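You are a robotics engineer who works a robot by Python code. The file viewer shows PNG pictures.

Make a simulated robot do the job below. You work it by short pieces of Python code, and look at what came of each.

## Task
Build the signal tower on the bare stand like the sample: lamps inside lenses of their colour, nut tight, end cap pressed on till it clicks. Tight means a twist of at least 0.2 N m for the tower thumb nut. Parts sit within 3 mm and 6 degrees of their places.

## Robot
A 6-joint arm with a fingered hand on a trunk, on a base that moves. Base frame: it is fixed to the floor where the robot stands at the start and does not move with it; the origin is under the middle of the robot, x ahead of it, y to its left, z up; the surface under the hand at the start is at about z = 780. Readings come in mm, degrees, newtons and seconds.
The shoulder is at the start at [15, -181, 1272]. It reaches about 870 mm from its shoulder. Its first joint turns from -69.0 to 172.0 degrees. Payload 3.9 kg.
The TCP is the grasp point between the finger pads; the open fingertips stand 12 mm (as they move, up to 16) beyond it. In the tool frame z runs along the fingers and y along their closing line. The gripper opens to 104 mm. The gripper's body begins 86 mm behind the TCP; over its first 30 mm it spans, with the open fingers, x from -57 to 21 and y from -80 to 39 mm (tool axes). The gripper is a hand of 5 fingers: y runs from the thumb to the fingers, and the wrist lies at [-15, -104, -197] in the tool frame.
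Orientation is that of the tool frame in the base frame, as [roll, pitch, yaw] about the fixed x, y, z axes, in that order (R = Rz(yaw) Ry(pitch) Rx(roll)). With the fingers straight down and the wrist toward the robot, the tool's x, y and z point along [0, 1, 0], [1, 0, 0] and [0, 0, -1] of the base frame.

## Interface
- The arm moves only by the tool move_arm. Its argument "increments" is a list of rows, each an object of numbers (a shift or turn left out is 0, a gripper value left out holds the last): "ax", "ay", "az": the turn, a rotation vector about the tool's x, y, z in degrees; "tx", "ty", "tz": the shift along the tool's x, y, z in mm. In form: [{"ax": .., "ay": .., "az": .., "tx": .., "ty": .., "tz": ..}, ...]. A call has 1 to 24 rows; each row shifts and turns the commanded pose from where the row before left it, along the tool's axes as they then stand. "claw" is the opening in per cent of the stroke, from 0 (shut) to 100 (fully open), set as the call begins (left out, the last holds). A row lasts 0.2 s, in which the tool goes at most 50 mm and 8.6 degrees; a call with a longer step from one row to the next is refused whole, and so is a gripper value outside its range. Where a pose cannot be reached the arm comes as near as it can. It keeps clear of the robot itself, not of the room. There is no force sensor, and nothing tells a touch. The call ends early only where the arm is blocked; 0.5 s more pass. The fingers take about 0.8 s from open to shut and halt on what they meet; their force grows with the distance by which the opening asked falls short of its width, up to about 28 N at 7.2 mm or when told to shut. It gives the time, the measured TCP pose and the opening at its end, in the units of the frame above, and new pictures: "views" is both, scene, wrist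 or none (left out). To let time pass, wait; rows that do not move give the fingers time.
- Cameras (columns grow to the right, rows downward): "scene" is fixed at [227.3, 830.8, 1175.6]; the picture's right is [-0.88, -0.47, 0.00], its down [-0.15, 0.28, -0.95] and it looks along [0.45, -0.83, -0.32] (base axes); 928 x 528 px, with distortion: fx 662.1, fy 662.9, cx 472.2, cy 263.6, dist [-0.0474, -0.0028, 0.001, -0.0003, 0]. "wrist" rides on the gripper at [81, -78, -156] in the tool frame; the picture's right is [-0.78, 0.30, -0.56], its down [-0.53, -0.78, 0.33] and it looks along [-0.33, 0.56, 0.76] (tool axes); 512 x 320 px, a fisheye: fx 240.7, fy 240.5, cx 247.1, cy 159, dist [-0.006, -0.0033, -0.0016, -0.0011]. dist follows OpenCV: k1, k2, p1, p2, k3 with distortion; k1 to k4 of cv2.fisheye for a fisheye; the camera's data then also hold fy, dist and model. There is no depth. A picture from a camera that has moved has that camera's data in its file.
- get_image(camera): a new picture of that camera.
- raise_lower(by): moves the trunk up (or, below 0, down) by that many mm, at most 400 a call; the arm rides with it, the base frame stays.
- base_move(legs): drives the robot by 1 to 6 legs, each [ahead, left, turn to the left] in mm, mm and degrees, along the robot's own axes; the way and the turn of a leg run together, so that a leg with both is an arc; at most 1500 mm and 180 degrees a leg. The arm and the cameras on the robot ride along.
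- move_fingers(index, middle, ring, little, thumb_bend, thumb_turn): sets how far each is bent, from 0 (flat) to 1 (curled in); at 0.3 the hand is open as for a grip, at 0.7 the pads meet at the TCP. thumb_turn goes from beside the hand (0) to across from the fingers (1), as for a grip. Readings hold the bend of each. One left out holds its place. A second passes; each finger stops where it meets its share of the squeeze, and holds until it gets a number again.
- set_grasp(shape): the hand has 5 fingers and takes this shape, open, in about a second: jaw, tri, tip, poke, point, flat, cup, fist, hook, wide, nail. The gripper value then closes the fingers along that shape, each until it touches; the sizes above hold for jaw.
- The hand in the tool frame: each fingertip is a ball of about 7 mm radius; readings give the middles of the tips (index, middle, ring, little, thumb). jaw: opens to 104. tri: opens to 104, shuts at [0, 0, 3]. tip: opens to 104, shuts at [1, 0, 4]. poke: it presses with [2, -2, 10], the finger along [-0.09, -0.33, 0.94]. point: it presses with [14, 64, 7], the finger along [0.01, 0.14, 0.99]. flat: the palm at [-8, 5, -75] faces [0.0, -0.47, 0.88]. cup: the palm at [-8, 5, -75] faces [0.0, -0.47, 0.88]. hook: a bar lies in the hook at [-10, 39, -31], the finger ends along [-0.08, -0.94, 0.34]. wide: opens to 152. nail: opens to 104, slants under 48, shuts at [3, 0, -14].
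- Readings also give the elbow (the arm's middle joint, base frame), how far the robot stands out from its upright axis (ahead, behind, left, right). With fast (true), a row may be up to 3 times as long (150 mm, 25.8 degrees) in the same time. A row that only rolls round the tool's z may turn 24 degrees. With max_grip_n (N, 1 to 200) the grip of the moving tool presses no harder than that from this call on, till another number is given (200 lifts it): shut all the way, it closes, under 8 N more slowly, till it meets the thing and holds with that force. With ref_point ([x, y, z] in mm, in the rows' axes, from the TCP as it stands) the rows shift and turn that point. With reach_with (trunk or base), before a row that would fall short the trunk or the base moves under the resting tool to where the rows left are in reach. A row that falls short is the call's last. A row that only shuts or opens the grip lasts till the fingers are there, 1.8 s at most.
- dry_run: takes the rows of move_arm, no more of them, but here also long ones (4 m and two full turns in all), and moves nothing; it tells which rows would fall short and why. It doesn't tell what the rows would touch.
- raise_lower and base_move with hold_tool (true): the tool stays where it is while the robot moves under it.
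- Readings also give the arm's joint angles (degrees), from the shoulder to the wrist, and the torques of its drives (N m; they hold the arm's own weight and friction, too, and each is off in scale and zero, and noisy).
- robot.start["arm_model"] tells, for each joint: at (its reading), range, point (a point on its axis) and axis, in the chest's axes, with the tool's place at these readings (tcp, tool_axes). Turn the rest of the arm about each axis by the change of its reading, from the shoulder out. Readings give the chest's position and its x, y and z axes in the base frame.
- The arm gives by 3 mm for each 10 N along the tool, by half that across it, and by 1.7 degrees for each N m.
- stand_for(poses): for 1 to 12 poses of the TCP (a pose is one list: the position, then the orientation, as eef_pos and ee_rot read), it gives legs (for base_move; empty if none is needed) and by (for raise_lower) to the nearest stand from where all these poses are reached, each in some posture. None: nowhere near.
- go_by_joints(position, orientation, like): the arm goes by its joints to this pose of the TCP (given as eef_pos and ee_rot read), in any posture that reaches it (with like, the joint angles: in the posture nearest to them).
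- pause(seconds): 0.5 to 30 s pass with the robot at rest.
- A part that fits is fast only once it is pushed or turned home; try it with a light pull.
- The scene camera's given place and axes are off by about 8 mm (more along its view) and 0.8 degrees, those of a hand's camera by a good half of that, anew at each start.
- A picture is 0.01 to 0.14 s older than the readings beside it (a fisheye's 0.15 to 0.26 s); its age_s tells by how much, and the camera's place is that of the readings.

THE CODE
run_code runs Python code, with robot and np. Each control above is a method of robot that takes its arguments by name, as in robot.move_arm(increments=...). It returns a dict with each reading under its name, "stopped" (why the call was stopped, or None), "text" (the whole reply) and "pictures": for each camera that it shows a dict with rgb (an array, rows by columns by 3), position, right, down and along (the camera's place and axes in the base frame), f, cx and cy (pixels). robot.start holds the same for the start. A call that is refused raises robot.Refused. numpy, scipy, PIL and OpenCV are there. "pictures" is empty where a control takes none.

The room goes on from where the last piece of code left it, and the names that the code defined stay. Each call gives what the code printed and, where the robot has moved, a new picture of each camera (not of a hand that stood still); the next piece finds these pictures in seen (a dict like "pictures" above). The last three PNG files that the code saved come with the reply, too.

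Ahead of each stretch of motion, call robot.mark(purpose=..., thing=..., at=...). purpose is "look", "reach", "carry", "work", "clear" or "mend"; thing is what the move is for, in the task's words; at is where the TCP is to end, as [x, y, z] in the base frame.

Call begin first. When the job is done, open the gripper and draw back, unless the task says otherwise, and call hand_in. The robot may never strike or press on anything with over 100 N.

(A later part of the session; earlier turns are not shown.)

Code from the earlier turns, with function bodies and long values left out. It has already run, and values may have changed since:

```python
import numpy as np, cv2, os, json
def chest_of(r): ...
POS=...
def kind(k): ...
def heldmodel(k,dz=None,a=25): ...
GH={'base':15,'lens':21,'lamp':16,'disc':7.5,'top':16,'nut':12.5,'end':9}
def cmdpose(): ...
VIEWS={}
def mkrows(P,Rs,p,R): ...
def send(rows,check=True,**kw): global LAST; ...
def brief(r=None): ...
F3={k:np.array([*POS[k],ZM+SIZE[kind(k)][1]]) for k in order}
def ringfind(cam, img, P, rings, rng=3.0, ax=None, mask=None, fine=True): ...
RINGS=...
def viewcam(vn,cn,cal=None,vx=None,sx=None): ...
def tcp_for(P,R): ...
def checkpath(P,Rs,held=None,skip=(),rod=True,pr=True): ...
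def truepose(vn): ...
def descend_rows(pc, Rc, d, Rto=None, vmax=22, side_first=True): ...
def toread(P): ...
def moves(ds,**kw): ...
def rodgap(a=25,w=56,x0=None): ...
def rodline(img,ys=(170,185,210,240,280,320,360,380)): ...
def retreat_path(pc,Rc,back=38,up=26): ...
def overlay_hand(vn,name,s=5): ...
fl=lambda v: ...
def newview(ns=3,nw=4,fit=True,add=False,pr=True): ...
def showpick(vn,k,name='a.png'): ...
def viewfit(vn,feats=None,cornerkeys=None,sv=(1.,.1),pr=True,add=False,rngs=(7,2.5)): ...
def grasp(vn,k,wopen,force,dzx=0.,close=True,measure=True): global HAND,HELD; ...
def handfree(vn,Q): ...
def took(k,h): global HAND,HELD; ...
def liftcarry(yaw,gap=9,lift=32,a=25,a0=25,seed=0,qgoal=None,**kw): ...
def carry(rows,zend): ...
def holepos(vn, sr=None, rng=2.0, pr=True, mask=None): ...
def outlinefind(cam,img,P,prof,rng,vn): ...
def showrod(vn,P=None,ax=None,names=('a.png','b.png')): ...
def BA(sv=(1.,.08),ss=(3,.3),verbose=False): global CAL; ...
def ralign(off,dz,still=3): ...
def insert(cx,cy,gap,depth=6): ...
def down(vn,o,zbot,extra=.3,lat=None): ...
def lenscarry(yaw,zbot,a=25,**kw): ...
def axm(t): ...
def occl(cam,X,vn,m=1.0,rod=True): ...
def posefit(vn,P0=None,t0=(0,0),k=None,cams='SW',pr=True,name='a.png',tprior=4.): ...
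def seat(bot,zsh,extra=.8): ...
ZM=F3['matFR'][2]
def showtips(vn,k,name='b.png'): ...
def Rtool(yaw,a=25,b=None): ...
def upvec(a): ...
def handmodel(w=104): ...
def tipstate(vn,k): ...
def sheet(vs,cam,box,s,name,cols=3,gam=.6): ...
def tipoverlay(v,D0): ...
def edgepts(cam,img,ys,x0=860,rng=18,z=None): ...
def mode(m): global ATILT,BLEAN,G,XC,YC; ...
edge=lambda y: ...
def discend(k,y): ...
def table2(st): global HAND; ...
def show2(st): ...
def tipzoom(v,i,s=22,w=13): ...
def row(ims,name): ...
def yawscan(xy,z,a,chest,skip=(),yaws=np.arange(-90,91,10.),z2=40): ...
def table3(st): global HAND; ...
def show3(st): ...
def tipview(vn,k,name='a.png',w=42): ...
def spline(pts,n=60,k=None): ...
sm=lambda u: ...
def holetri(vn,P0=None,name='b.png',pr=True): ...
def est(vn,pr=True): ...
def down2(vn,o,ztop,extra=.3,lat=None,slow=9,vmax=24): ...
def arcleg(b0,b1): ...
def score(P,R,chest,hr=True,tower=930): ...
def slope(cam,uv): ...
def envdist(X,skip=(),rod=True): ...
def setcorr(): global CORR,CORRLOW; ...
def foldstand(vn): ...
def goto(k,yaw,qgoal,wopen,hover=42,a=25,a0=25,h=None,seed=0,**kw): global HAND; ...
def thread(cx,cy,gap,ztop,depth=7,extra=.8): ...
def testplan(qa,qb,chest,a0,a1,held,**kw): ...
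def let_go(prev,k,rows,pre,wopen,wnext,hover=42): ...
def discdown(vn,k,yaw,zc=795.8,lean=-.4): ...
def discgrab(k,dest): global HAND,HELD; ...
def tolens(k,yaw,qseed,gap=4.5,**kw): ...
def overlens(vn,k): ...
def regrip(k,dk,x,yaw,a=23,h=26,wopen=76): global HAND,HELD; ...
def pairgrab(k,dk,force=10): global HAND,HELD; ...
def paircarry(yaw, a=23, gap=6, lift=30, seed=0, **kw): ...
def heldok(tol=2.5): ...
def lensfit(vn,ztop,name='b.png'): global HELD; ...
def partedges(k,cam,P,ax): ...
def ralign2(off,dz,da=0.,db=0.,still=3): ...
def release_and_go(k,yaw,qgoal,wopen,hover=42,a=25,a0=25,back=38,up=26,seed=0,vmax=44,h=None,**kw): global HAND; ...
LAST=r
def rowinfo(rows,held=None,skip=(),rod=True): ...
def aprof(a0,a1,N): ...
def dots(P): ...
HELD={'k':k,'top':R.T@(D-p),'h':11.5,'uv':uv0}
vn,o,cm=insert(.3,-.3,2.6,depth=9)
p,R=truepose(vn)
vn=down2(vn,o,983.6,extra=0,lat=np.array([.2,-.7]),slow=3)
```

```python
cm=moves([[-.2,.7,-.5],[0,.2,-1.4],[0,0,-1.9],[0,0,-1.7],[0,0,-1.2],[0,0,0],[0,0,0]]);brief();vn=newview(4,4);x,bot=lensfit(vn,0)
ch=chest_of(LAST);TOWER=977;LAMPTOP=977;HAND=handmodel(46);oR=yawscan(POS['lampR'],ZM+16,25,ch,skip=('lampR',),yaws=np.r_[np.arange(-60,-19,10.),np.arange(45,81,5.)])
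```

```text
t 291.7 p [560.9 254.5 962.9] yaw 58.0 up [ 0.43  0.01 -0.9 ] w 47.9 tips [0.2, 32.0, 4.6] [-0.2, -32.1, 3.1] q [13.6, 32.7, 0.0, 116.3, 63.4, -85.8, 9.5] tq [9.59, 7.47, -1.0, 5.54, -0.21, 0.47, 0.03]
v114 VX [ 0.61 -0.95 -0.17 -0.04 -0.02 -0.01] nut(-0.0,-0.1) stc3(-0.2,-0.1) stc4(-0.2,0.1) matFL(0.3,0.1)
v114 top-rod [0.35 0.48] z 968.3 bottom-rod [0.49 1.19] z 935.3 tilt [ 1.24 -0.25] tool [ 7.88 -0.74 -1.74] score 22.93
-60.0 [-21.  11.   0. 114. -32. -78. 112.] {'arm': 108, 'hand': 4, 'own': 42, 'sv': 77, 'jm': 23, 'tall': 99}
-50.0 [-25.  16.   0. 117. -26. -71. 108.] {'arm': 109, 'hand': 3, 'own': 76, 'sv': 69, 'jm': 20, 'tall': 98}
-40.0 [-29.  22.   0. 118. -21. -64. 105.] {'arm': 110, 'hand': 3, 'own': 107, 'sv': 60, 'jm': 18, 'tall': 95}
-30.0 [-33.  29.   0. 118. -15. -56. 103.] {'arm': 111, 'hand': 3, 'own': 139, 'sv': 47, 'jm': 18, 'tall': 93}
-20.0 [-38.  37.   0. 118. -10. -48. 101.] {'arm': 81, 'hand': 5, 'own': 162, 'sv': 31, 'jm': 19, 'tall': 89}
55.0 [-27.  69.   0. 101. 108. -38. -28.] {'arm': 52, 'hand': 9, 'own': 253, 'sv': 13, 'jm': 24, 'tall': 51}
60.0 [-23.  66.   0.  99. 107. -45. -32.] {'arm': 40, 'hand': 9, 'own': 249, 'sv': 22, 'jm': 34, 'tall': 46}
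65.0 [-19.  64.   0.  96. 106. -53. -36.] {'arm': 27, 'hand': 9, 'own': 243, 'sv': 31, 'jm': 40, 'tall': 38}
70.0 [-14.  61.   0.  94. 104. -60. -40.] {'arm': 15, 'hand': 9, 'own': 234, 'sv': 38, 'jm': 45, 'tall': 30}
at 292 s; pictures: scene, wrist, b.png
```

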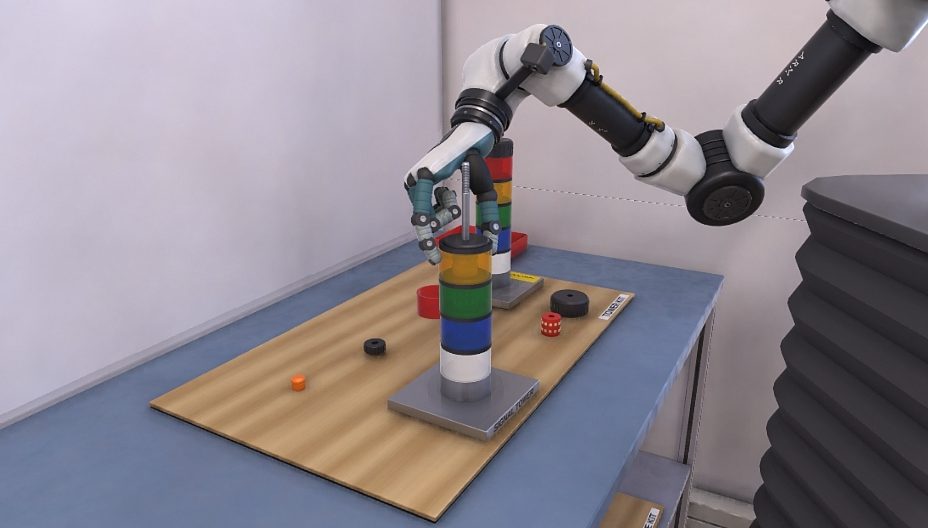

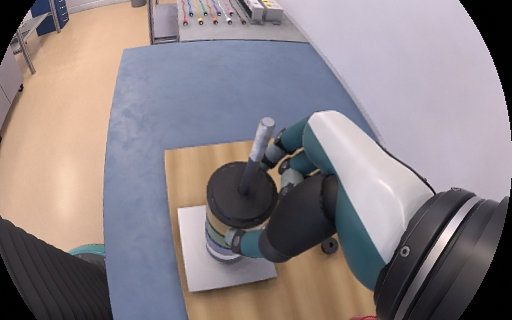

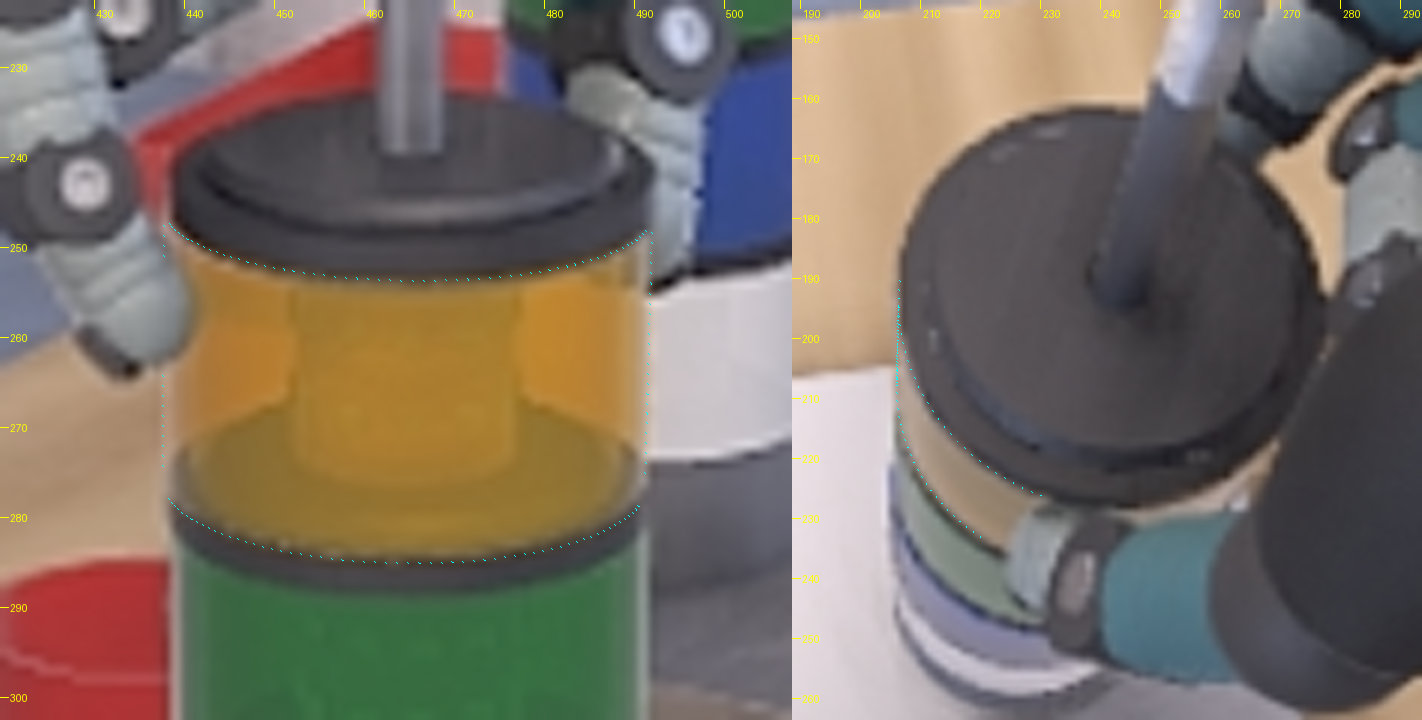

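```python
for a in (15,20,30):
    print('a',a);o_=yawscan(POS['lampR'],ZM+16,a,ch,skip=('lampR',),yaws=np.arange(50,86,5.))
HAND=handmodel(72)
for a in (15,20,25):
    print('top a',a);o_=yawscan(POS['top'],ZM+16,a,ch,skip=('top','lampR'),yaws=np.r_[np.arange(-80,-49,10.),np.arange(60,96,5.)])
for a in (10,15,20,25):
    print('lensR a',a);o_=yawscan(POS['lensR'],ZM+22,a,ch,skip=('lensR','lampR'),yaws=np.r_[np.arange(-80,31,10.)])
```

```text
a 15
65.0 [-28.  70.   0. 106.  96. -37. -30.] {'arm': 53, 'hand': 9, 'own': 254, 'sv': 6, 'jm': 16, 'tall': 58}
70.0 [-24.  67.   0. 104.  98. -44. -36.] {'arm': 43, 'hand': 9, 'own': 250, 'sv': 12, 'jm': 30, 'tall': 55}
75.0 [-21.  65.   0. 102.  98. -51. -41.] {'arm': 32, 'hand': 9, 'own': 246, 'sv': 23, 'jm': 37, 'tall': 48}
80.0 [-17.  62.   0. 100.  98. -58. -46.] {'arm': 22, 'hand': 9, 'own': 238, 'sv': 31, 'jm': 39, 'tall': 41}
85.0 [-13.  60.   0.  98.  97. -64. -50.] {'arm': 12, 'hand': 9, 'own': 230, 'sv': 37, 'jm': 41, 'tall': 35}
a 20
60.0 [-27.  69.   0. 104. 102. -38. -29.] {'arm': 51, 'hand': 9, 'own': 253, 'sv': 10, 'jm': 24, 'tall': 53}
65.0 [-23.  67.   0. 101. 102. -45. -34.] {'arm': 40, 'hand': 9, 'own': 249, 'sv': 18, 'jm': 33, 'tall': 50}
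70.0 [-19.  64.   0.  99. 102. -52. -38.] {'arm': 28, 'hand': 9, 'own': 245, 'sv': 27, 'jm': 39, 'tall': 42}
75.0 [-15.  62.   0.  97. 100. -59. -42.] {'arm': 17, 'hand': 9, 'own': 236, 'sv': 35, 'jm': 42, 'tall': 35}
80.0 [-12.  59.   0.  95.  99. -66. -46.] {'arm': 6, 'hand': 9, 'own': 227, 'sv': 41, 'jm': 44, 'tall': 28}
a 30
50.0 [-27.  69.   0.  98. 115. -37. -29.] {'arm': 49, 'hand': 9, 'own': 253, 'sv': 17, 'jm': 20, 'tall': 47}
55.0 [-23.  66.   0.  96. 113. -45. -32.] {'arm': 43, 'hand': 9, 'own': 248, 'sv': 25, 'jm': 33, 'tall': 44}
60.0 [-18.  63.   0.  93. 110. -53. -35.] {'arm': 30, 'hand': 9, 'own': 242, 'sv': 33, 'jm': 41, 'tall': 37}
65.0 [-14.  61.   0.  91. 108. -60. -38.] {'arm': 17, 'hand': 9, 'own': 232, 'sv': 40, 'jm': 46, 'tall': 28}
top a 15
-80.0 [ -17.   25.    0.  112.  -15. -101.  125.] {'arm': 125, 'hand': 9, 'own': 105, 'sv': 56, 'jm': 7, 'tall': 96}
-70.0 [-22.  28.   0. 114. -14. -94. 121.] {'arm': 125, 'hand': 9, 'own': 120, 'sv': 50, 'jm': 14, 'tall': 87}
-60.0 [-28.  32.   0. 117. -12. -86. 118.] {'arm': 123, 'hand': 9, 'own': 141, 'sv': 42, 'jm': 20, 'tall': 79}
-50.0 [-33.  38.   0. 118.  -9. -78. 116.] {'arm': 89, 'hand': 9, 'own': 167, 'sv': 29, 'jm': 18, 'tall': 71}
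85.0 [-23.  73.   0.  89. 118. -58. -67.] {'arm': 25, 'hand': 9, 'own': 258, 'sv': 12, 'jm': 20, 'tall': 27}
90.0 [-19.  70.   0.  88. 113. -65. -69.] {'arm': 17, 'hand': 9, 'own': 254, 'sv': 21, 'jm': 33, 'tall': 24}
95.0 [-15.  67.   0.  86. 109. -72. -71.] {'arm': 8, 'hand': 9, 'own': 250, 'sv': 28, 'jm': 41, 'tall': 20}
top a 20
-80.0 [-20.  24.   0. 113. -19. -96. 129.] {'arm': 117, 'hand': 9, 'own': 103, 'sv': 58, 'jm': 12, 'tall': 97}
-70.0 [-25.  27.   0. 115. -17. -89. 125.] {'arm': 116, 'hand': 9, 'own': 122, 'sv': 51, 'jm': 19, 'tall': 89}
-60.0 [-31.  33.   0. 117. -14. -81. 123.] {'arm': 111, 'hand': 9, 'own': 147, 'sv': 41, 'jm': 19, 'tall': 81}
-50.0 [-37.  39.   0. 118. -12. -72. 123.] {'arm': 78, 'hand': 9, 'own': 169, 'sv': 24, 'jm': 18, 'tall': 74}
75.0 [-25.  73.   0.  87. 122. -56. -61.] {'arm': 29, 'hand': 9, 'own': 259, 'sv': 13, 'jm': 14, 'tall': 24}
80.0 [-20.  70.   0.  85. 117. -63. -63.] {'arm': 20, 'hand': 9, 'own': 255, 'sv': 22, 'jm': 28, 'tall': 22}
85.0 [-16.  67.   0.  84. 113. -69. -64.] {'arm': 11, 'hand': 9, 'own': 250, 'sv': 29, 'jm': 37, 'tall': 20}
top a 25
-80.0 [-23.  23.   0. 113. -23. -91. 133.] {'arm': 107, 'hand': 9, 'own': 102, 'sv': 62, 'jm': 16, 'tall': 97}
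-70.0 [-28.  27.   0. 115. -21. -84. 130.] {'arm': 107, 'hand': 9, 'own': 124, 'sv': 53, 'jm': 21, 'tall': 89}
-60.0 [-34.  33.   0. 117. -18. -75. 129.] {'arm': 102, 'hand': 9, 'own': 151, 'sv': 42, 'jm': 19, 'tall': 81}
-50.0 [-41.  40.   0. 117. -16. -66. 131.] {'arm': 70, 'hand': 9, 'own': 166, 'sv': 22, 'jm': 17, 'tall': 74}
65.0 [-27.  74.   0.  85. 128. -52. -57.] {'arm': 34, 'hand': 9, 'own': 259, 'sv': 11, 'jm': 4, 'tall': 18}
70.0 [-22.  71.   0.  83. 123. -59. -57.] {'arm': 29, 'hand': 9, 'own': 256, 'sv': 21, 'jm': 21, 'tall': 18}
75.0 [-17.  68.   0.  82. 118. -66. -58.] {'arm': 19, 'hand': 9, 'own': 251, 'sv': 28, 'jm': 31, 'tall': 18}
80.0 [-13.  65.   0.  80. 113. -73. -60.] {'arm': 8, 'hand': 9, 'own': 246, 'sv': 34, 'jm': 39, 'tall': 15}
lensR a 10
-80.0 [ 25.  16.   0.  65. -24. -94. 111.] {'arm': 21, 'hand': 5, 'own': 102, 'sv': 90, 'jm': 15, 'tall': 35}
-70.0 [ 21.  17.   0.  71. -22. -90. 103.] {'arm': 22, 'hand': 7, 'own': 98, 'sv': 96, 'jm': 19, 'tall': 28}
-60.0 [ 18.  19.   0.  76. -20. -85.  95.] {'arm': 28, 'hand': 10, 'own': 98, 'sv': 98, 'jm': 23, 'tall': 20}
-50.0 [ 14.  21.   0.  81. -16. -81.  87.] {'arm': 39, 'hand': 14, 'own': 100, 'sv': 96, 'jm': 28, 'tall': 16}
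-40.0 [ 11.  23.   0.  84. -11. -76.  79.] {'arm': 54, 'hand': 15, 'own': 106, 'sv': 94, 'jm': 33, 'tall': 16}
-30.0 [  8.  26.   0.  87.  -4. -71.  72.] {'arm': 63, 'hand': 15, 'own': 115, 'sv': 91, 'jm': 38, 'tall': 20}
-20.0 [  6.  30.   0.  89.   3. -66.  63.] {'arm': 49, 'hand': 15, 'own': 125, 'sv': 88, 'jm': 43, 'tall': 21}
-10.0 [  4.  33.   0.  90.  11. -61.  54.] {'arm': 35, 'hand': 15, 'own': 137, 'sv': 85, 'jm': 48, 'tall': 19}
0.0 [  3.  36.   0.  90.  20. -57.  43.] {'arm': 21, 'hand': 12, 'own': 149, 'sv': 83, 'jm': 48, 'tall': 12}
lensR a 15
-80.0 [ 22.  16.   0.  70. -25. -92. 114.] {'arm': 15, 'hand': 5, 'own': 95, 'sv': 95, 'jm': 17, 'tall': 34}
-70.0 [ 18.  17.   0.  75. -23. -87. 106.] {'arm': 19, 'hand': 7, 'own': 93, 'sv': 99, 'jm': 22, 'tall': 26}
-60.0 [ 14.  19.   0.  80. -19. -82.  99.] {'arm': 31, 'hand': 10, 'own': 95, 'sv': 98, 'jm': 26, 'tall': 17}
-50.0 [ 11.  22.   0.  84. -14. -77.  91.] {'arm': 47, 'hand': 12, 'own': 100, 'sv': 96, 'jm': 31, 'tall': 12}
-40.0 [  7.  25.   0.  87.  -9. -72.  84.] {'arm': 66, 'hand': 10, 'own': 109, 'sv': 93, 'jm': 37, 'tall': 10}
-30.0 [  5.  28.   0.  89.  -2. -66.  76.] {'arm': 55, 'hand': 14, 'own': 120, 'sv': 90, 'jm': 42, 'tall': 14}
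-20.0 [  2.  32.   0.  90.   6. -61.  67.] {'arm': 40, 'hand': 14, 'own': 133, 'sv': 87, 'jm': 47, 'tall': 14}
-10.0 [  1.  36.   0.  91.  15. -56.  57.] {'arm': 25, 'hand': 11, 'own': 146, 'sv': 84, 'jm': 47, 'tall': 11}
0.0 [  1.  39.   0.  90.  26. -52.  45.] {'arm': 9, 'hand': 4, 'own': 158, 'sv': 80, 'jm': 48, 'tall': 4}
lensR a 20
-80.0 [ 19.  15.   0.  73. -27. -89. 118.] {'arm': 8, 'hand': 5, 'own': 88, 'sv': 98, 'jm': 20, 'tall': 34}
-70.0 [ 15.  17.   0.  78. -24. -84. 110.] {'arm': 20, 'hand': 7, 'own': 88, 'sv': 100, 'jm': 25, 'tall': 26}
-60.0 [ 11.  20.   0.  83. -19. -78. 103.] {'arm': 37, 'hand': 10, 'own': 93, 'sv': 98, 'jm': 30, 'tall': 15}
-50.0 [  7.  23.   0.  86. -14. -73.  96.] {'arm': 57, 'hand': 8, 'own': 101, 'sv': 95, 'jm': 36, 'tall': 8}
-40.0 [  4.  26.   0.  89.  -7. -67.  88.] {'arm': 64, 'hand': 6, 'own': 112, 'sv': 92, 'jm': 42, 'tall': 6}
-30.0 [  1.  30.   0.  91.   0. -61.  80.] {'arm': 48, 'hand': 9, 'own': 126, 'sv': 89, 'jm': 47, 'tall': 9}
-20.0 [ -1.  34.   0.  91.   9. -55.  71.] {'arm': 32, 'hand': 8, 'own': 140, 'sv': 86, 'jm': 46, 'tall': 8}
-10.0 [ -2.  38.   0.  91.  20. -50.  60.] {'arm': 15, 'hand': 4, 'own': 154, 'sv': 82, 'jm': 47, 'tall': 4}
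lensR a 25
-80.0 [ 16.  15.   0.  76. -29. -85. 122.] {'arm': 6, 'hand': 5, 'own': 80, 'sv': 100, 'jm': 24, 'tall': 33}
-70.0 [ 11.  17.   0.  81. -25. -80. 115.] {'arm': 22, 'hand': 7, 'own': 82, 'sv': 100, 'jm': 29, 'tall': 26}
-60.0 [  7.  20.   0.  85. -20. -74. 108.] {'arm': 44, 'hand': 10, 'own': 91, 'sv': 97, 'jm': 34, 'tall': 14}
-50.0 [  4.  24.   0.  88. -14. -68. 100.] {'arm': 68, 'hand': 5, 'own': 102, 'sv': 94, 'jm': 40, 'tall': 5}
-40.0 [  1.  28.   0.  90.  -7. -61.  93.] {'arm': 60, 'hand': 1, 'own': 116, 'sv': 92, 'jm': 47, 'tall': 1}
-30.0 [ -2.  32.   0.  91.   2. -55.  85.] {'arm': 43, 'hand': 3, 'own': 131, 'sv': 89, 'jm': 46, 'tall': 3}
-20.0 [ -3.  36.   0.  91.  12. -49.  75.] {'arm': 25, 'hand': 2, 'own': 146, 'sv': 83, 'jm': 46, 'tall': 2}
at 292 s; pictures: none, as the robot has not moved
```

```python
HAND=handmodel(46);oR=yawscan(POS['lampR'],ZM+16,28,ch,skip=('lampR',),yaws=np.arange(53,64,2.))
TOWER=976.2;LAMPTOP=976.2;ABUMP=4;APK=1.5
rows,pre=release_and_go('lampR',58.,oR[57.][0],72,hover=38,a=28,a0=25.8,ma=44,mh=28,back=42,up=28);rows+=[{},{}];rowinfo(rows)
```

```text
53.0 [-26.  69.   0.  99. 112. -39. -29.] {'arm': 51, 'hand': 9, 'own': 252, 'sv': 17, 'jm': 25, 'tall': 48}
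55.0 [-24.  67.   0.  98. 111. -42. -31.] {'arm': 47, 'hand': 9, 'own': 250, 'sv': 20, 'jm': 30, 'tall': 47}
57.0 [-23.  66.   0.  97. 110. -45. -32.] {'arm': 41, 'hand': 9, 'own': 248, 'sv': 24, 'jm': 35, 'tall': 44}
59.0 [-21.  65.   0.  96. 110. -48. -33.] {'arm': 36, 'hand': 9, 'own': 247, 'sv': 27, 'jm': 37, 'tall': 43}
61.0 [-19.  64.   0.  95. 109. -51. -35.] {'arm': 31, 'hand': 9, 'own': 244, 'sv': 31, 'jm': 40, 'tall': 39}
63.0 [-17.  63.   0.  94. 108. -54. -36.] {'arm': 26, 'hand': 9, 'own': 240, 'sv': 34, 'jm': 42, 'tall': 36}
transit {'arm': 39, 'hand': 28, 'own': 176, 'sv': 27, 'jm': 30, 'L': 263, 'turn': 5} 2819
rows 11 ikerr 0.2 {'arm': 39, 'hand': 8, 'own': 152, 'sv': 27, 'jm': 29, 'L': 300, 'turn': 5} max dq [10.  8.  0.  4. 10. 11. 10.]
per row arm [ 87. 104. 123. 104.  74.  56.  44.  44.  44.  41.  39.] hand [ 8. 15. 30. 28. 28. 36. 54. 50. 32. 30. 29.] [39 39 39 23 23 23 23 39 39 39 39]
[[567.0, 251.0, 971.0, 58.0], [596.0, 230.0, 990.0, 58.0], [582.0, 179.0, 945.0, 56.0], [542.0, 130.0, 890.0, 56.0], [533.0, 72.0, 849.0, 57.0], [543.0, 43.0, 844.0, 58.0]]
rows 14 ikerr 0.2 {'arm': 39, 'hand': 8, 'own': 152, 'sv': 27, 'jm': 29, 'L': 300, 'turn': 5} max dq [10.  8.  0.  4. 10. 11. 10.]
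[567. 251. 971.] 58 [ 15.  35.   0. 115.  66. -86.  10.] arm 86(18) hand 7(39) sv 70
[582. 242. 982.] 58 [ 17.  38.   0. 113.  69. -85.   9.] arm 104(18) hand 15(39) sv 70
[596. 230. 990.] 58 [ 18.  41.   0. 111.  72. -84.   8.] arm 122(18) hand 29(39) sv 68
[594. 207. 971.] 57 [ 12.  47.   0. 111.  76. -77.   7.] arm 104(17) hand 27(23) sv 63
[582. 179. 945.] 56 [  3.  54.   0. 112.  82. -67.   5.] arm 74(17) hand 28(23) sv 55
[562. 154. 917.] 56 [ -7.  62.   0. 113.  89. -55.   1.] arm 55(17) hand 36(23) sv 47
[542. 130. 890.] 56 [-17.  69.   0. 113.  98. -45.  -5.] arm 44(17) hand 54(23) sv 39
[530. 101. 865.] 56 [-25.  74.   0. 110. 108. -38. -16.] arm 44(17) hand 49(39) sv 32
[533.  72. 849.] 57 [-28.  77.   0. 106. 116. -35. -26.] arm 44(17) hand 31(39) sv 28
[539.  52. 844.] 58 [-29.  79.   0. 103. 123. -36. -33.] arm 40(17) hand 29(39) sv 27
[543.  43. 844.] 58 [-29.  80.   0. 101. 126. -38. -37.] arm 38(17) hand 28(39) sv 26
at 292 s; pictures: scene, wrist
```

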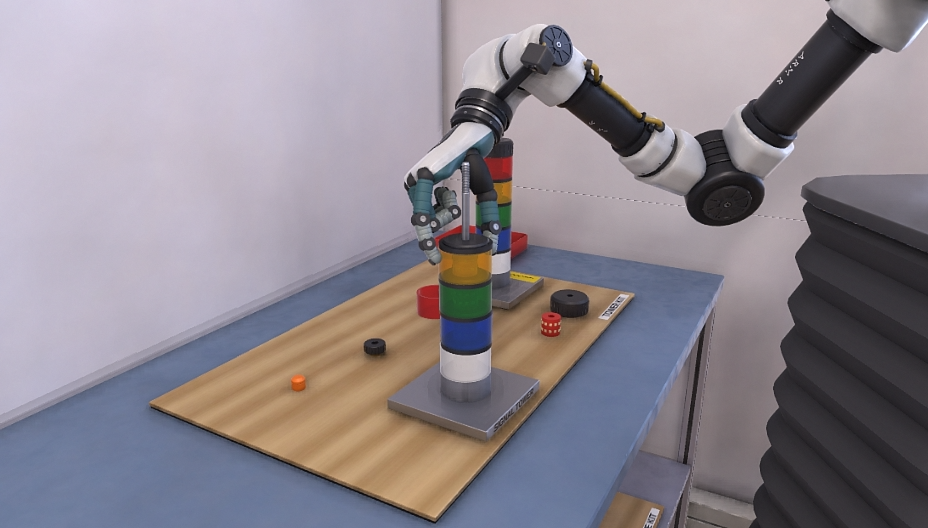

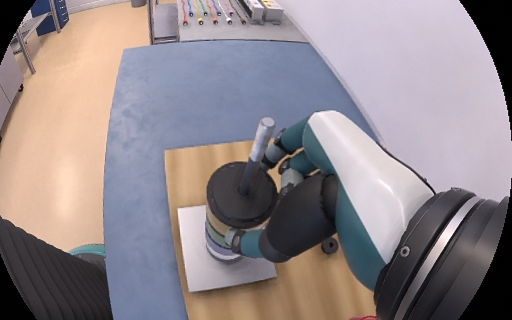

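```python
let_go('disc2','lampR',rows,pre,72,72,hover=38);HELD=None;PAIR=False;ATILT=28;ABUMP=0;brief();vn=newview();showpick(vn,'lampR')
```

```text
t 296.7 p [541.5  41.3 843.2] yaw 58.2 up [ 0.47  0.   -0.88] w 72.6 tips [0.1, 43.4, 4.0] [-0.3, -44.2, 2.7] q [-30.2, 80.5, 0.0, 101.2, 126.6, -36.5, -37.2] tq [5.93, 12.66, -0.8, 1.47, -0.03, 0.07, 0.05]
v115 VX [-1.19 -0.52 -0.16 -0.01  0.01 -0.05] nut(-0.1,0.1) top(0.0,0.0) lampR(0.2,-0.2) stc1(0.0,0.2) stc3(-0.1,0.1) stc4(-0.2,0.1) matFL(0.0,-0.1) matBL(-0.1,-0.1)
at 297 s; pictures: scene, wrist, a.png
```

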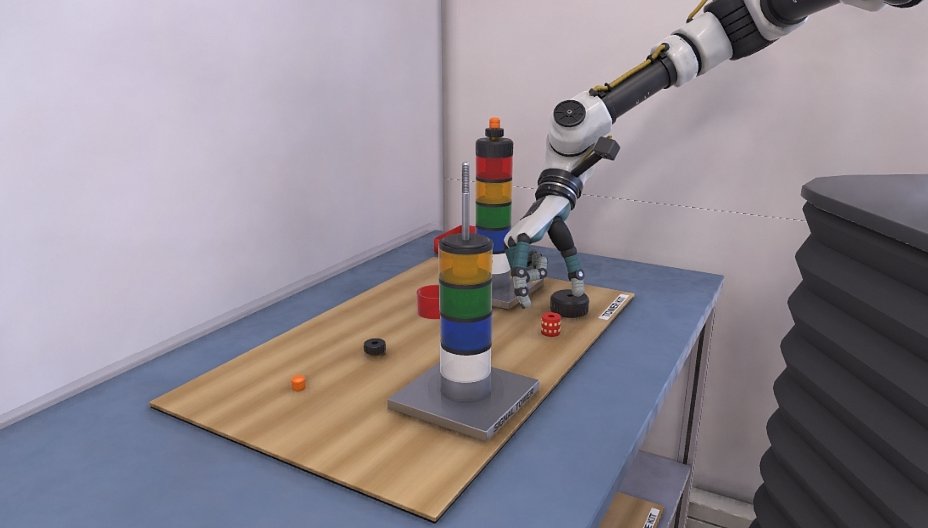

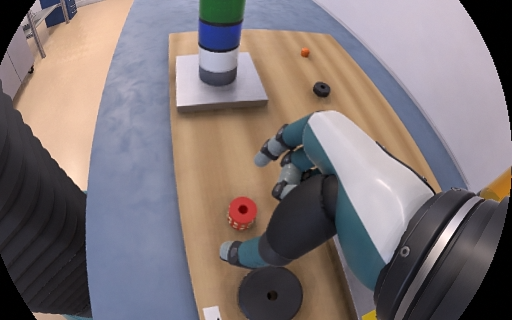

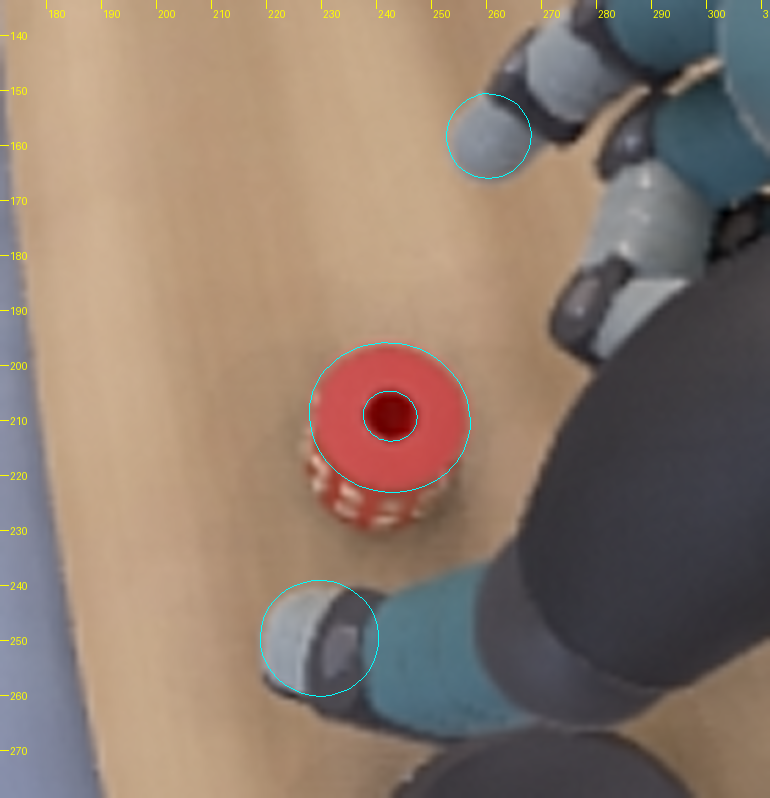

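```python
def grasp2(vn,k,wopen,force,dzx=0.,close=True,keep=.5,dx=0.):
    global HAND
    pt,Rt=truepose(vn);c=viewcam(vn,'W')
    uv,sc=ringfind(c,VIEWS[vn]['W']['fl'],F3[k],RINGS[kind(k)],3,mask=lambda Q:handfree(vn,Q));P=c.atz(uv,F3[k][2]);print('seen-fit',P-F3[k])
    pc,Rc=cmdpose();e=toread(pt)-pc;xp=np.cross([0,0,1.],Rc[:,1]);xp/=np.linalg.norm(xp)
    want=tcp_for([*P[:2],ZM+GH[kind(k)]+dzx],Rt)+xp*dx;d=want-pt+(1-keep)*e;print('err',e,'down',d)
    HAND=handmodel(wopen);Pp,Rs=descend_rows(pc,Rc,d,vmax=18);checkpath(Pp,Rs,skip=(k,))
    send(mkrows(Pp,Rs,pc,Rc)+[{}],claw=wopen/1.04)
    if close: send([{}],check=False,claw=0,max_grip_n=force)
    brief();return want
grasp2(vn,'lampR',44,8);vn=took('lampR',26)
ABUMP=3;APK=.6
rows,_=liftcarry(56,gap=9,lift=30,mh=26,ma=42,a=28,a0=28);rowinfo(rows,heldmodel('lampR',a=28));ABUMP=0
```

```text
seen-fit [0.18 0.16 0.  ]
err [-1.14 -2.48 -1.03] down [  0.56   1.56 -37.09]
rows 4 ikerr 0.0 {'arm': 38, 'hand': 9, 'own': 248, 'sv': 30, 'jm': 38, 'L': 31, 'turn': 0} max dq [3. 5. 0. 2. 7. 4. 2.]
t 299.9 p [543.7  43.5 806.3] yaw 58.2 up [ 0.47  0.   -0.88] w 18.4 tips [0.5, 15.1, 4.1] [0.5, -20.0, 2.4] q [-21.4, 65.0, 0.0, 97.0, 108.6, -46.8, -31.8] tq [4.61, 12.88, -0.97, 3.07, -0.01, 0.19, 0.03]
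v116 VX [ 1.18 -0.17  0.2   0.03  0.03  0.02] lensR(0.1,-0.4) nut(-0.2,0.2) top(-0.1,0.1) stc1(0.1,-0.0) stc3(0.1,0.1) stc4(0.1,0.2) matFL(0.1,-0.0) matBL(0.1,-0.2)
held {'k': 'lampR', 'top': array([ 6.2 , -2.71, -4.96]), 'h': 26, 'uv': array([245.31, 196.46]), 'vn': 'v116'} moved by [0.52 0.52 0.  ] pinch over mat 15.603896893901947
transit {'arm': 38, 'hand': 6, 'own': 185, 'sv': 28, 'jm': 21, 'L': 354, 'turn': 4} 5010
rows 12 ikerr 0.2 {'arm': 38, 'hand': 6, 'own': 185, 'sv': 28, 'jm': 21, 'L': 370, 'turn': 4} max dq [10.  8.  0.  5.  8. 11. 10.]
rows 7 ikerr 0.1 {'arm': 41, 'hand': 16, 'own': 214, 'sv': 28, 'jm': 24, 'L': 249, 'turn': 2} max dq [10.  8.  0.  3.  6. 11.  9.]
[[544.0, 44.0, 817.0, 58.0], [534.0, 70.0, 849.0, 57.0], [539.0, 127.0, 908.0, 57.0], [559.0, 167.0, 981.0, 58.0], [572.0, 205.0, 1056.0, 57.0], [564.0, 248.0, 1086.0, 56.0]]
rows 15 ikerr 0.2 {'arm': 38, 'hand': 5, 'own': 185, 'sv': 28, 'jm': 21, 'L': 370, 'turn': 4} max dq [10.  8.  0.  5.  8. 11. 10.]
[544.  44. 817.] 58 [-23.  69.   0.  98. 113. -44. -32.] arm 37(17) hand 8(42) sv 43
[543.  45. 837.] 58 [-27.  77.   0. 101. 120. -39. -34.] arm 37(17) hand 28(44) sv 31
[534.  70. 849.] 57 [-28.  77.   0. 106. 117. -36. -27.] arm 40(17) hand 40(45) sv 29
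[531. 101. 875.] 57 [-25.  78.   0. 111. 111. -36. -16.] arm 41(17) hand 63(14) sv 27
[539. 127. 908.] 57 [-19.  76.   0. 114. 106. -41.  -7.] arm 48(17) hand 64(20) sv 28
[549. 148. 944.] 58 [-12.  74.   0. 116. 101. -48.   0.] arm 62(17) hand 45(20) sv 30
[559. 167. 981.] 58 [ -3.  70.   0. 118.  96. -56.   7.] arm 88(17) hand 37(22) sv 33
[ 567.  185. 1019.] 57 [  6.  66.   0. 119.  92. -65.  13.] arm 123(17) hand 38(42) sv 37
[ 572.  205. 1056.] 57 [ 15.  59.   0. 119.  88. -76.  19.] arm 162(17) hand 31(23) sv 44
[ 571.  228. 1082.] 56 [ 23.  50.   0. 120.  82. -86.  24.] arm 167(8) hand 16(42) sv 51
[ 564.  248. 1086.] 56 [ 26.  43.   0. 121.  77. -92.  26.] arm 162(8) hand 8(41) sv 56
[ 559.  257. 1083.] 56 [ 26.  40.   0. 122.  74. -94.  26.] arm 155(18) hand 5(40) sv 58
at 300 s; pictures: scene, wrist, a.png
```

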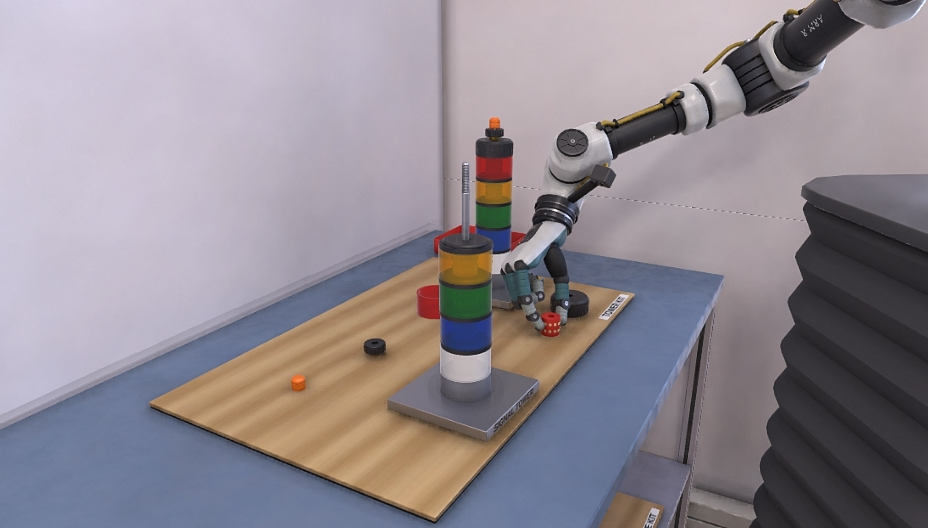

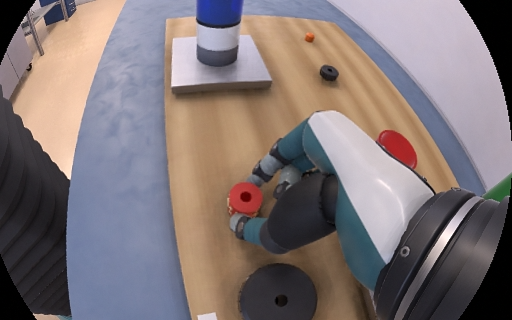

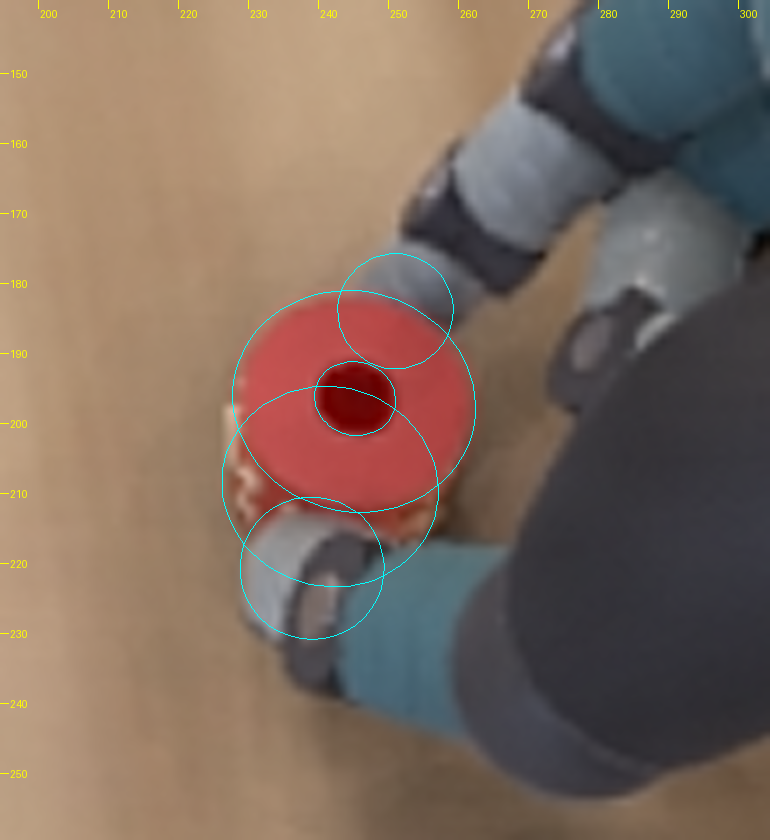

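```python
carry(rows,993);vn=newview(4,4);heldok();Q=est(vn);o=Q-F3['rodtop'];print('OFFSET',o[:2],'gap %.1f'%(o[2]-HELD['h']),'cmd-true',cmdpose()[0]-truepose(vn)[0]);x,bot=posefit(vn,P0=Q)
```

```text
t 303.0 p [ 563.1  256.9 1084.2] yaw 55.9 up [ 0.47 -0.   -0.88] w 18.4 tips [0.5, 15.1, 4.1] [0.5, -20.0, 2.4] q [26.7, 39.8, 0.0, 121.4, 73.8, -94.1, 25.7] tq [12.06, 6.96, -1.29, 4.28, -0.33, 0.65, 0.05]
v117 VX [ 0.05 -0.71  0.08 -0.05 -0.   -0.05] nut(-0.2,-0.5) stc1(0.3,0.2) stc3(-0.0,0.1) stc4(-0.0,0.1) matFL(0.1,0.0)
in hand [-0.05 -0.  ] 21.83131143431108 18.4
v117 hole-rod [ 4.69 -0.41 36.15] res [ 0.1  -0.1   0.16  0.06] uv [245.26 196.45] [461.26 124.96] tool [ 5.96 -2.37 -4.49]
OFFSET [ 4.69 -0.41] gap 10.2 cmd-true [-3.81  0.73 -1.39]
v117 top-rod [ 4.77 -0.89] z 1091.6 bottom-rod [5.05 0.21] z 1065.7 tilt [ 2.41 -0.62] tool [ 5.94 -2.72 -5.17] score 23.66
at 303 s; pictures: scene, wrist, b.png, a.png
```

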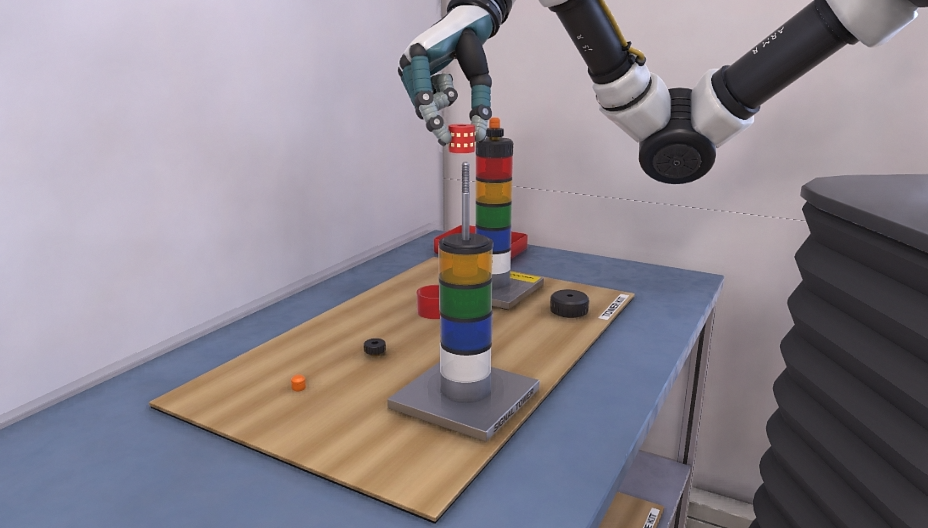

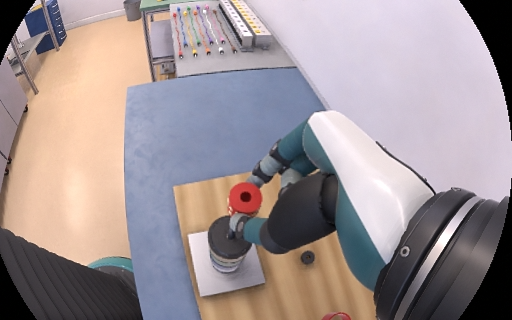

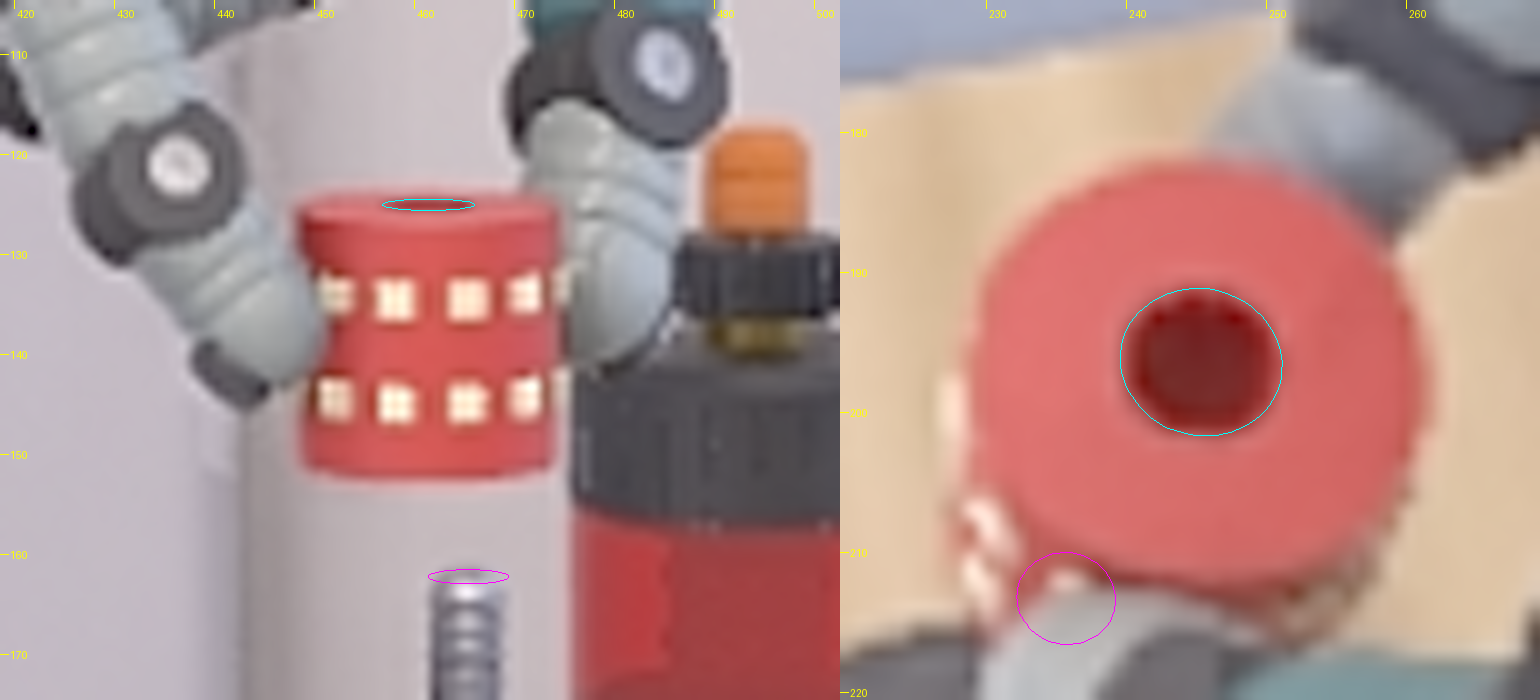

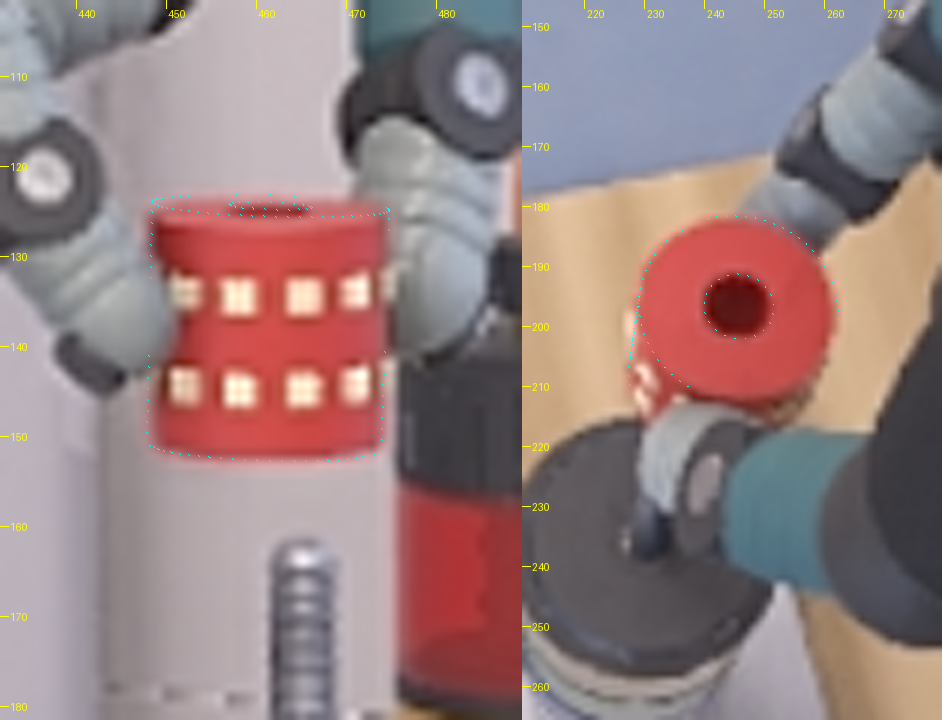

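```python
vn,o=ralign2([1.3,-.2],-5.2);x,bot=posefit(vn,P0=F3['rodtop']+o)
```

```text
v118 VX [ 1.26 -0.79 -0.68 -0.07 -0.05 -0.04] nut(0.2,-0.5) stc1(-0.2,0.2) stc3(-0.3,0.2) stc4(-0.3,0.0) matFL(-0.0,-0.1)
v118 hole-rod [ 2.96  0.24 29.34] res [ 0.42 -0.41  0.68  0.27] uv [245.26 196.45] [461.97 131.95] tool [ 5.88 -2.09 -4.69]
OFFSET [2.96 0.24] gap 3.3 cmd-true [-3.09  0.41  0.35]
v118 top-rod [ 2.65 -0.65] z 1084.9 bottom-rod [2.84 0.49] z 1058.9 tilt [ 2.5  -0.42] tool [ 5.98 -3.   -5.41] score 22.95
at 304 s; pictures: scene, wrist, b.png, a.png
```

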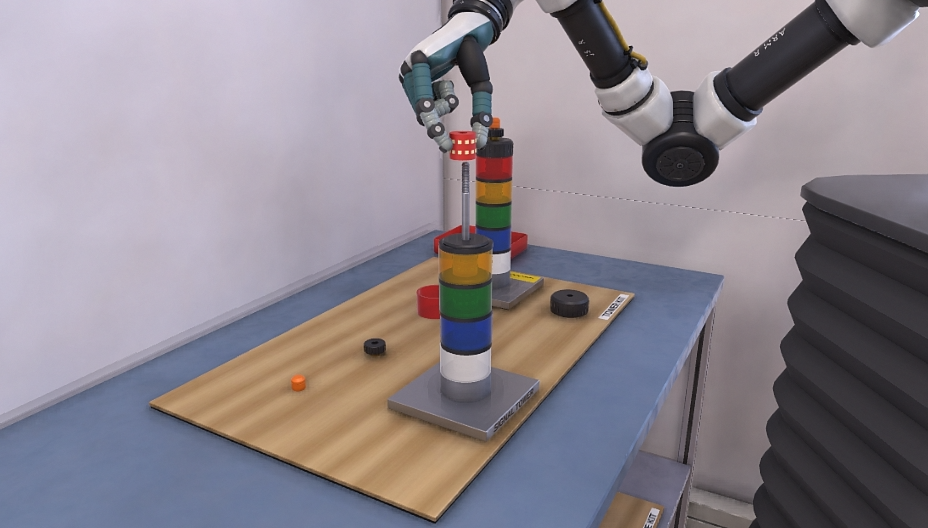

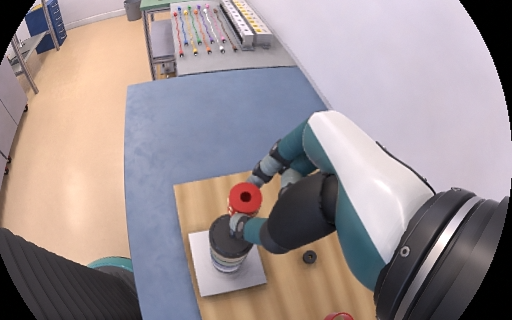

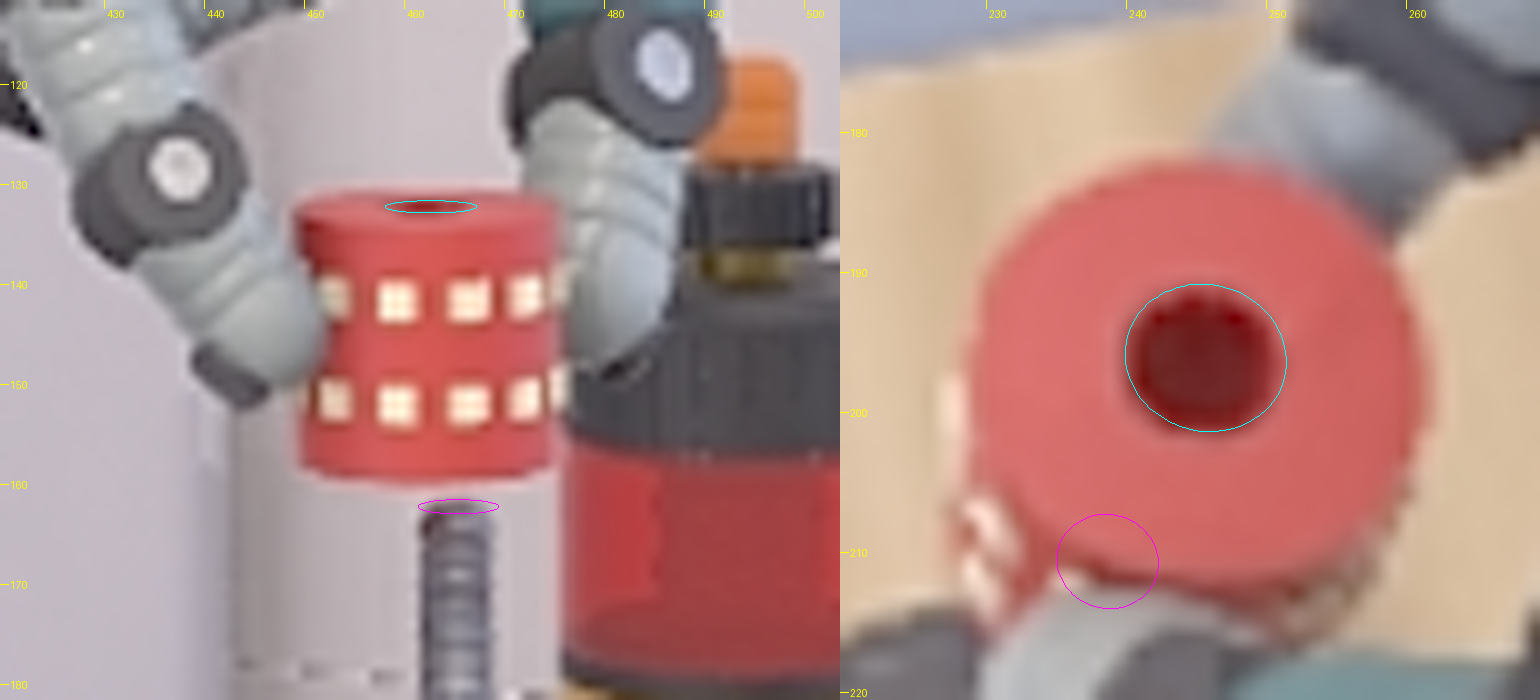

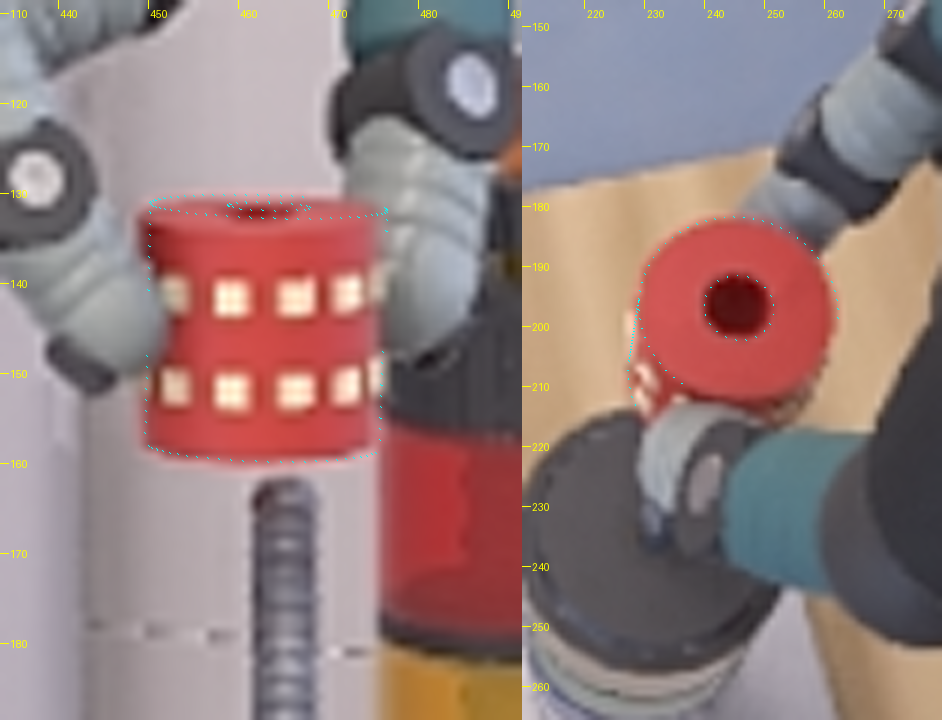

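```python
vn,o=ralign2([2.5,.25],-1.0);x,bot=posefit(vn,P0=F3['rodtop']+o)
```

```text
v119 VX [ 0.11 -0.77  0.1  -0.06 -0.01 -0.02] nut(-0.2,-0.2) stc1(0.1,0.2) stc3(0.0,0.1) stc4(-0.0,-0.0) matFL(0.1,-0.1)
v119 hole-rod [ 0.17 -0.8  28.66] res [ 0.28 -0.27  0.46  0.18] uv [245.31 196.45] [465.19 132.81] tool [ 5.92 -2.24 -4.71]
OFFSET [ 0.17 -0.8 ] gap 2.7 cmd-true [-2.9   1.09  0.17]
v119 top-rod [-0.05 -1.5 ] z 1084.1 bottom-rod [-0.27 -0.64] z 1058.1 tilt [1.89 0.49] tool [ 5.99 -2.93 -5.29] score 23.45
at 305 s; pictures: scene, wrist, b.png, a.png
```

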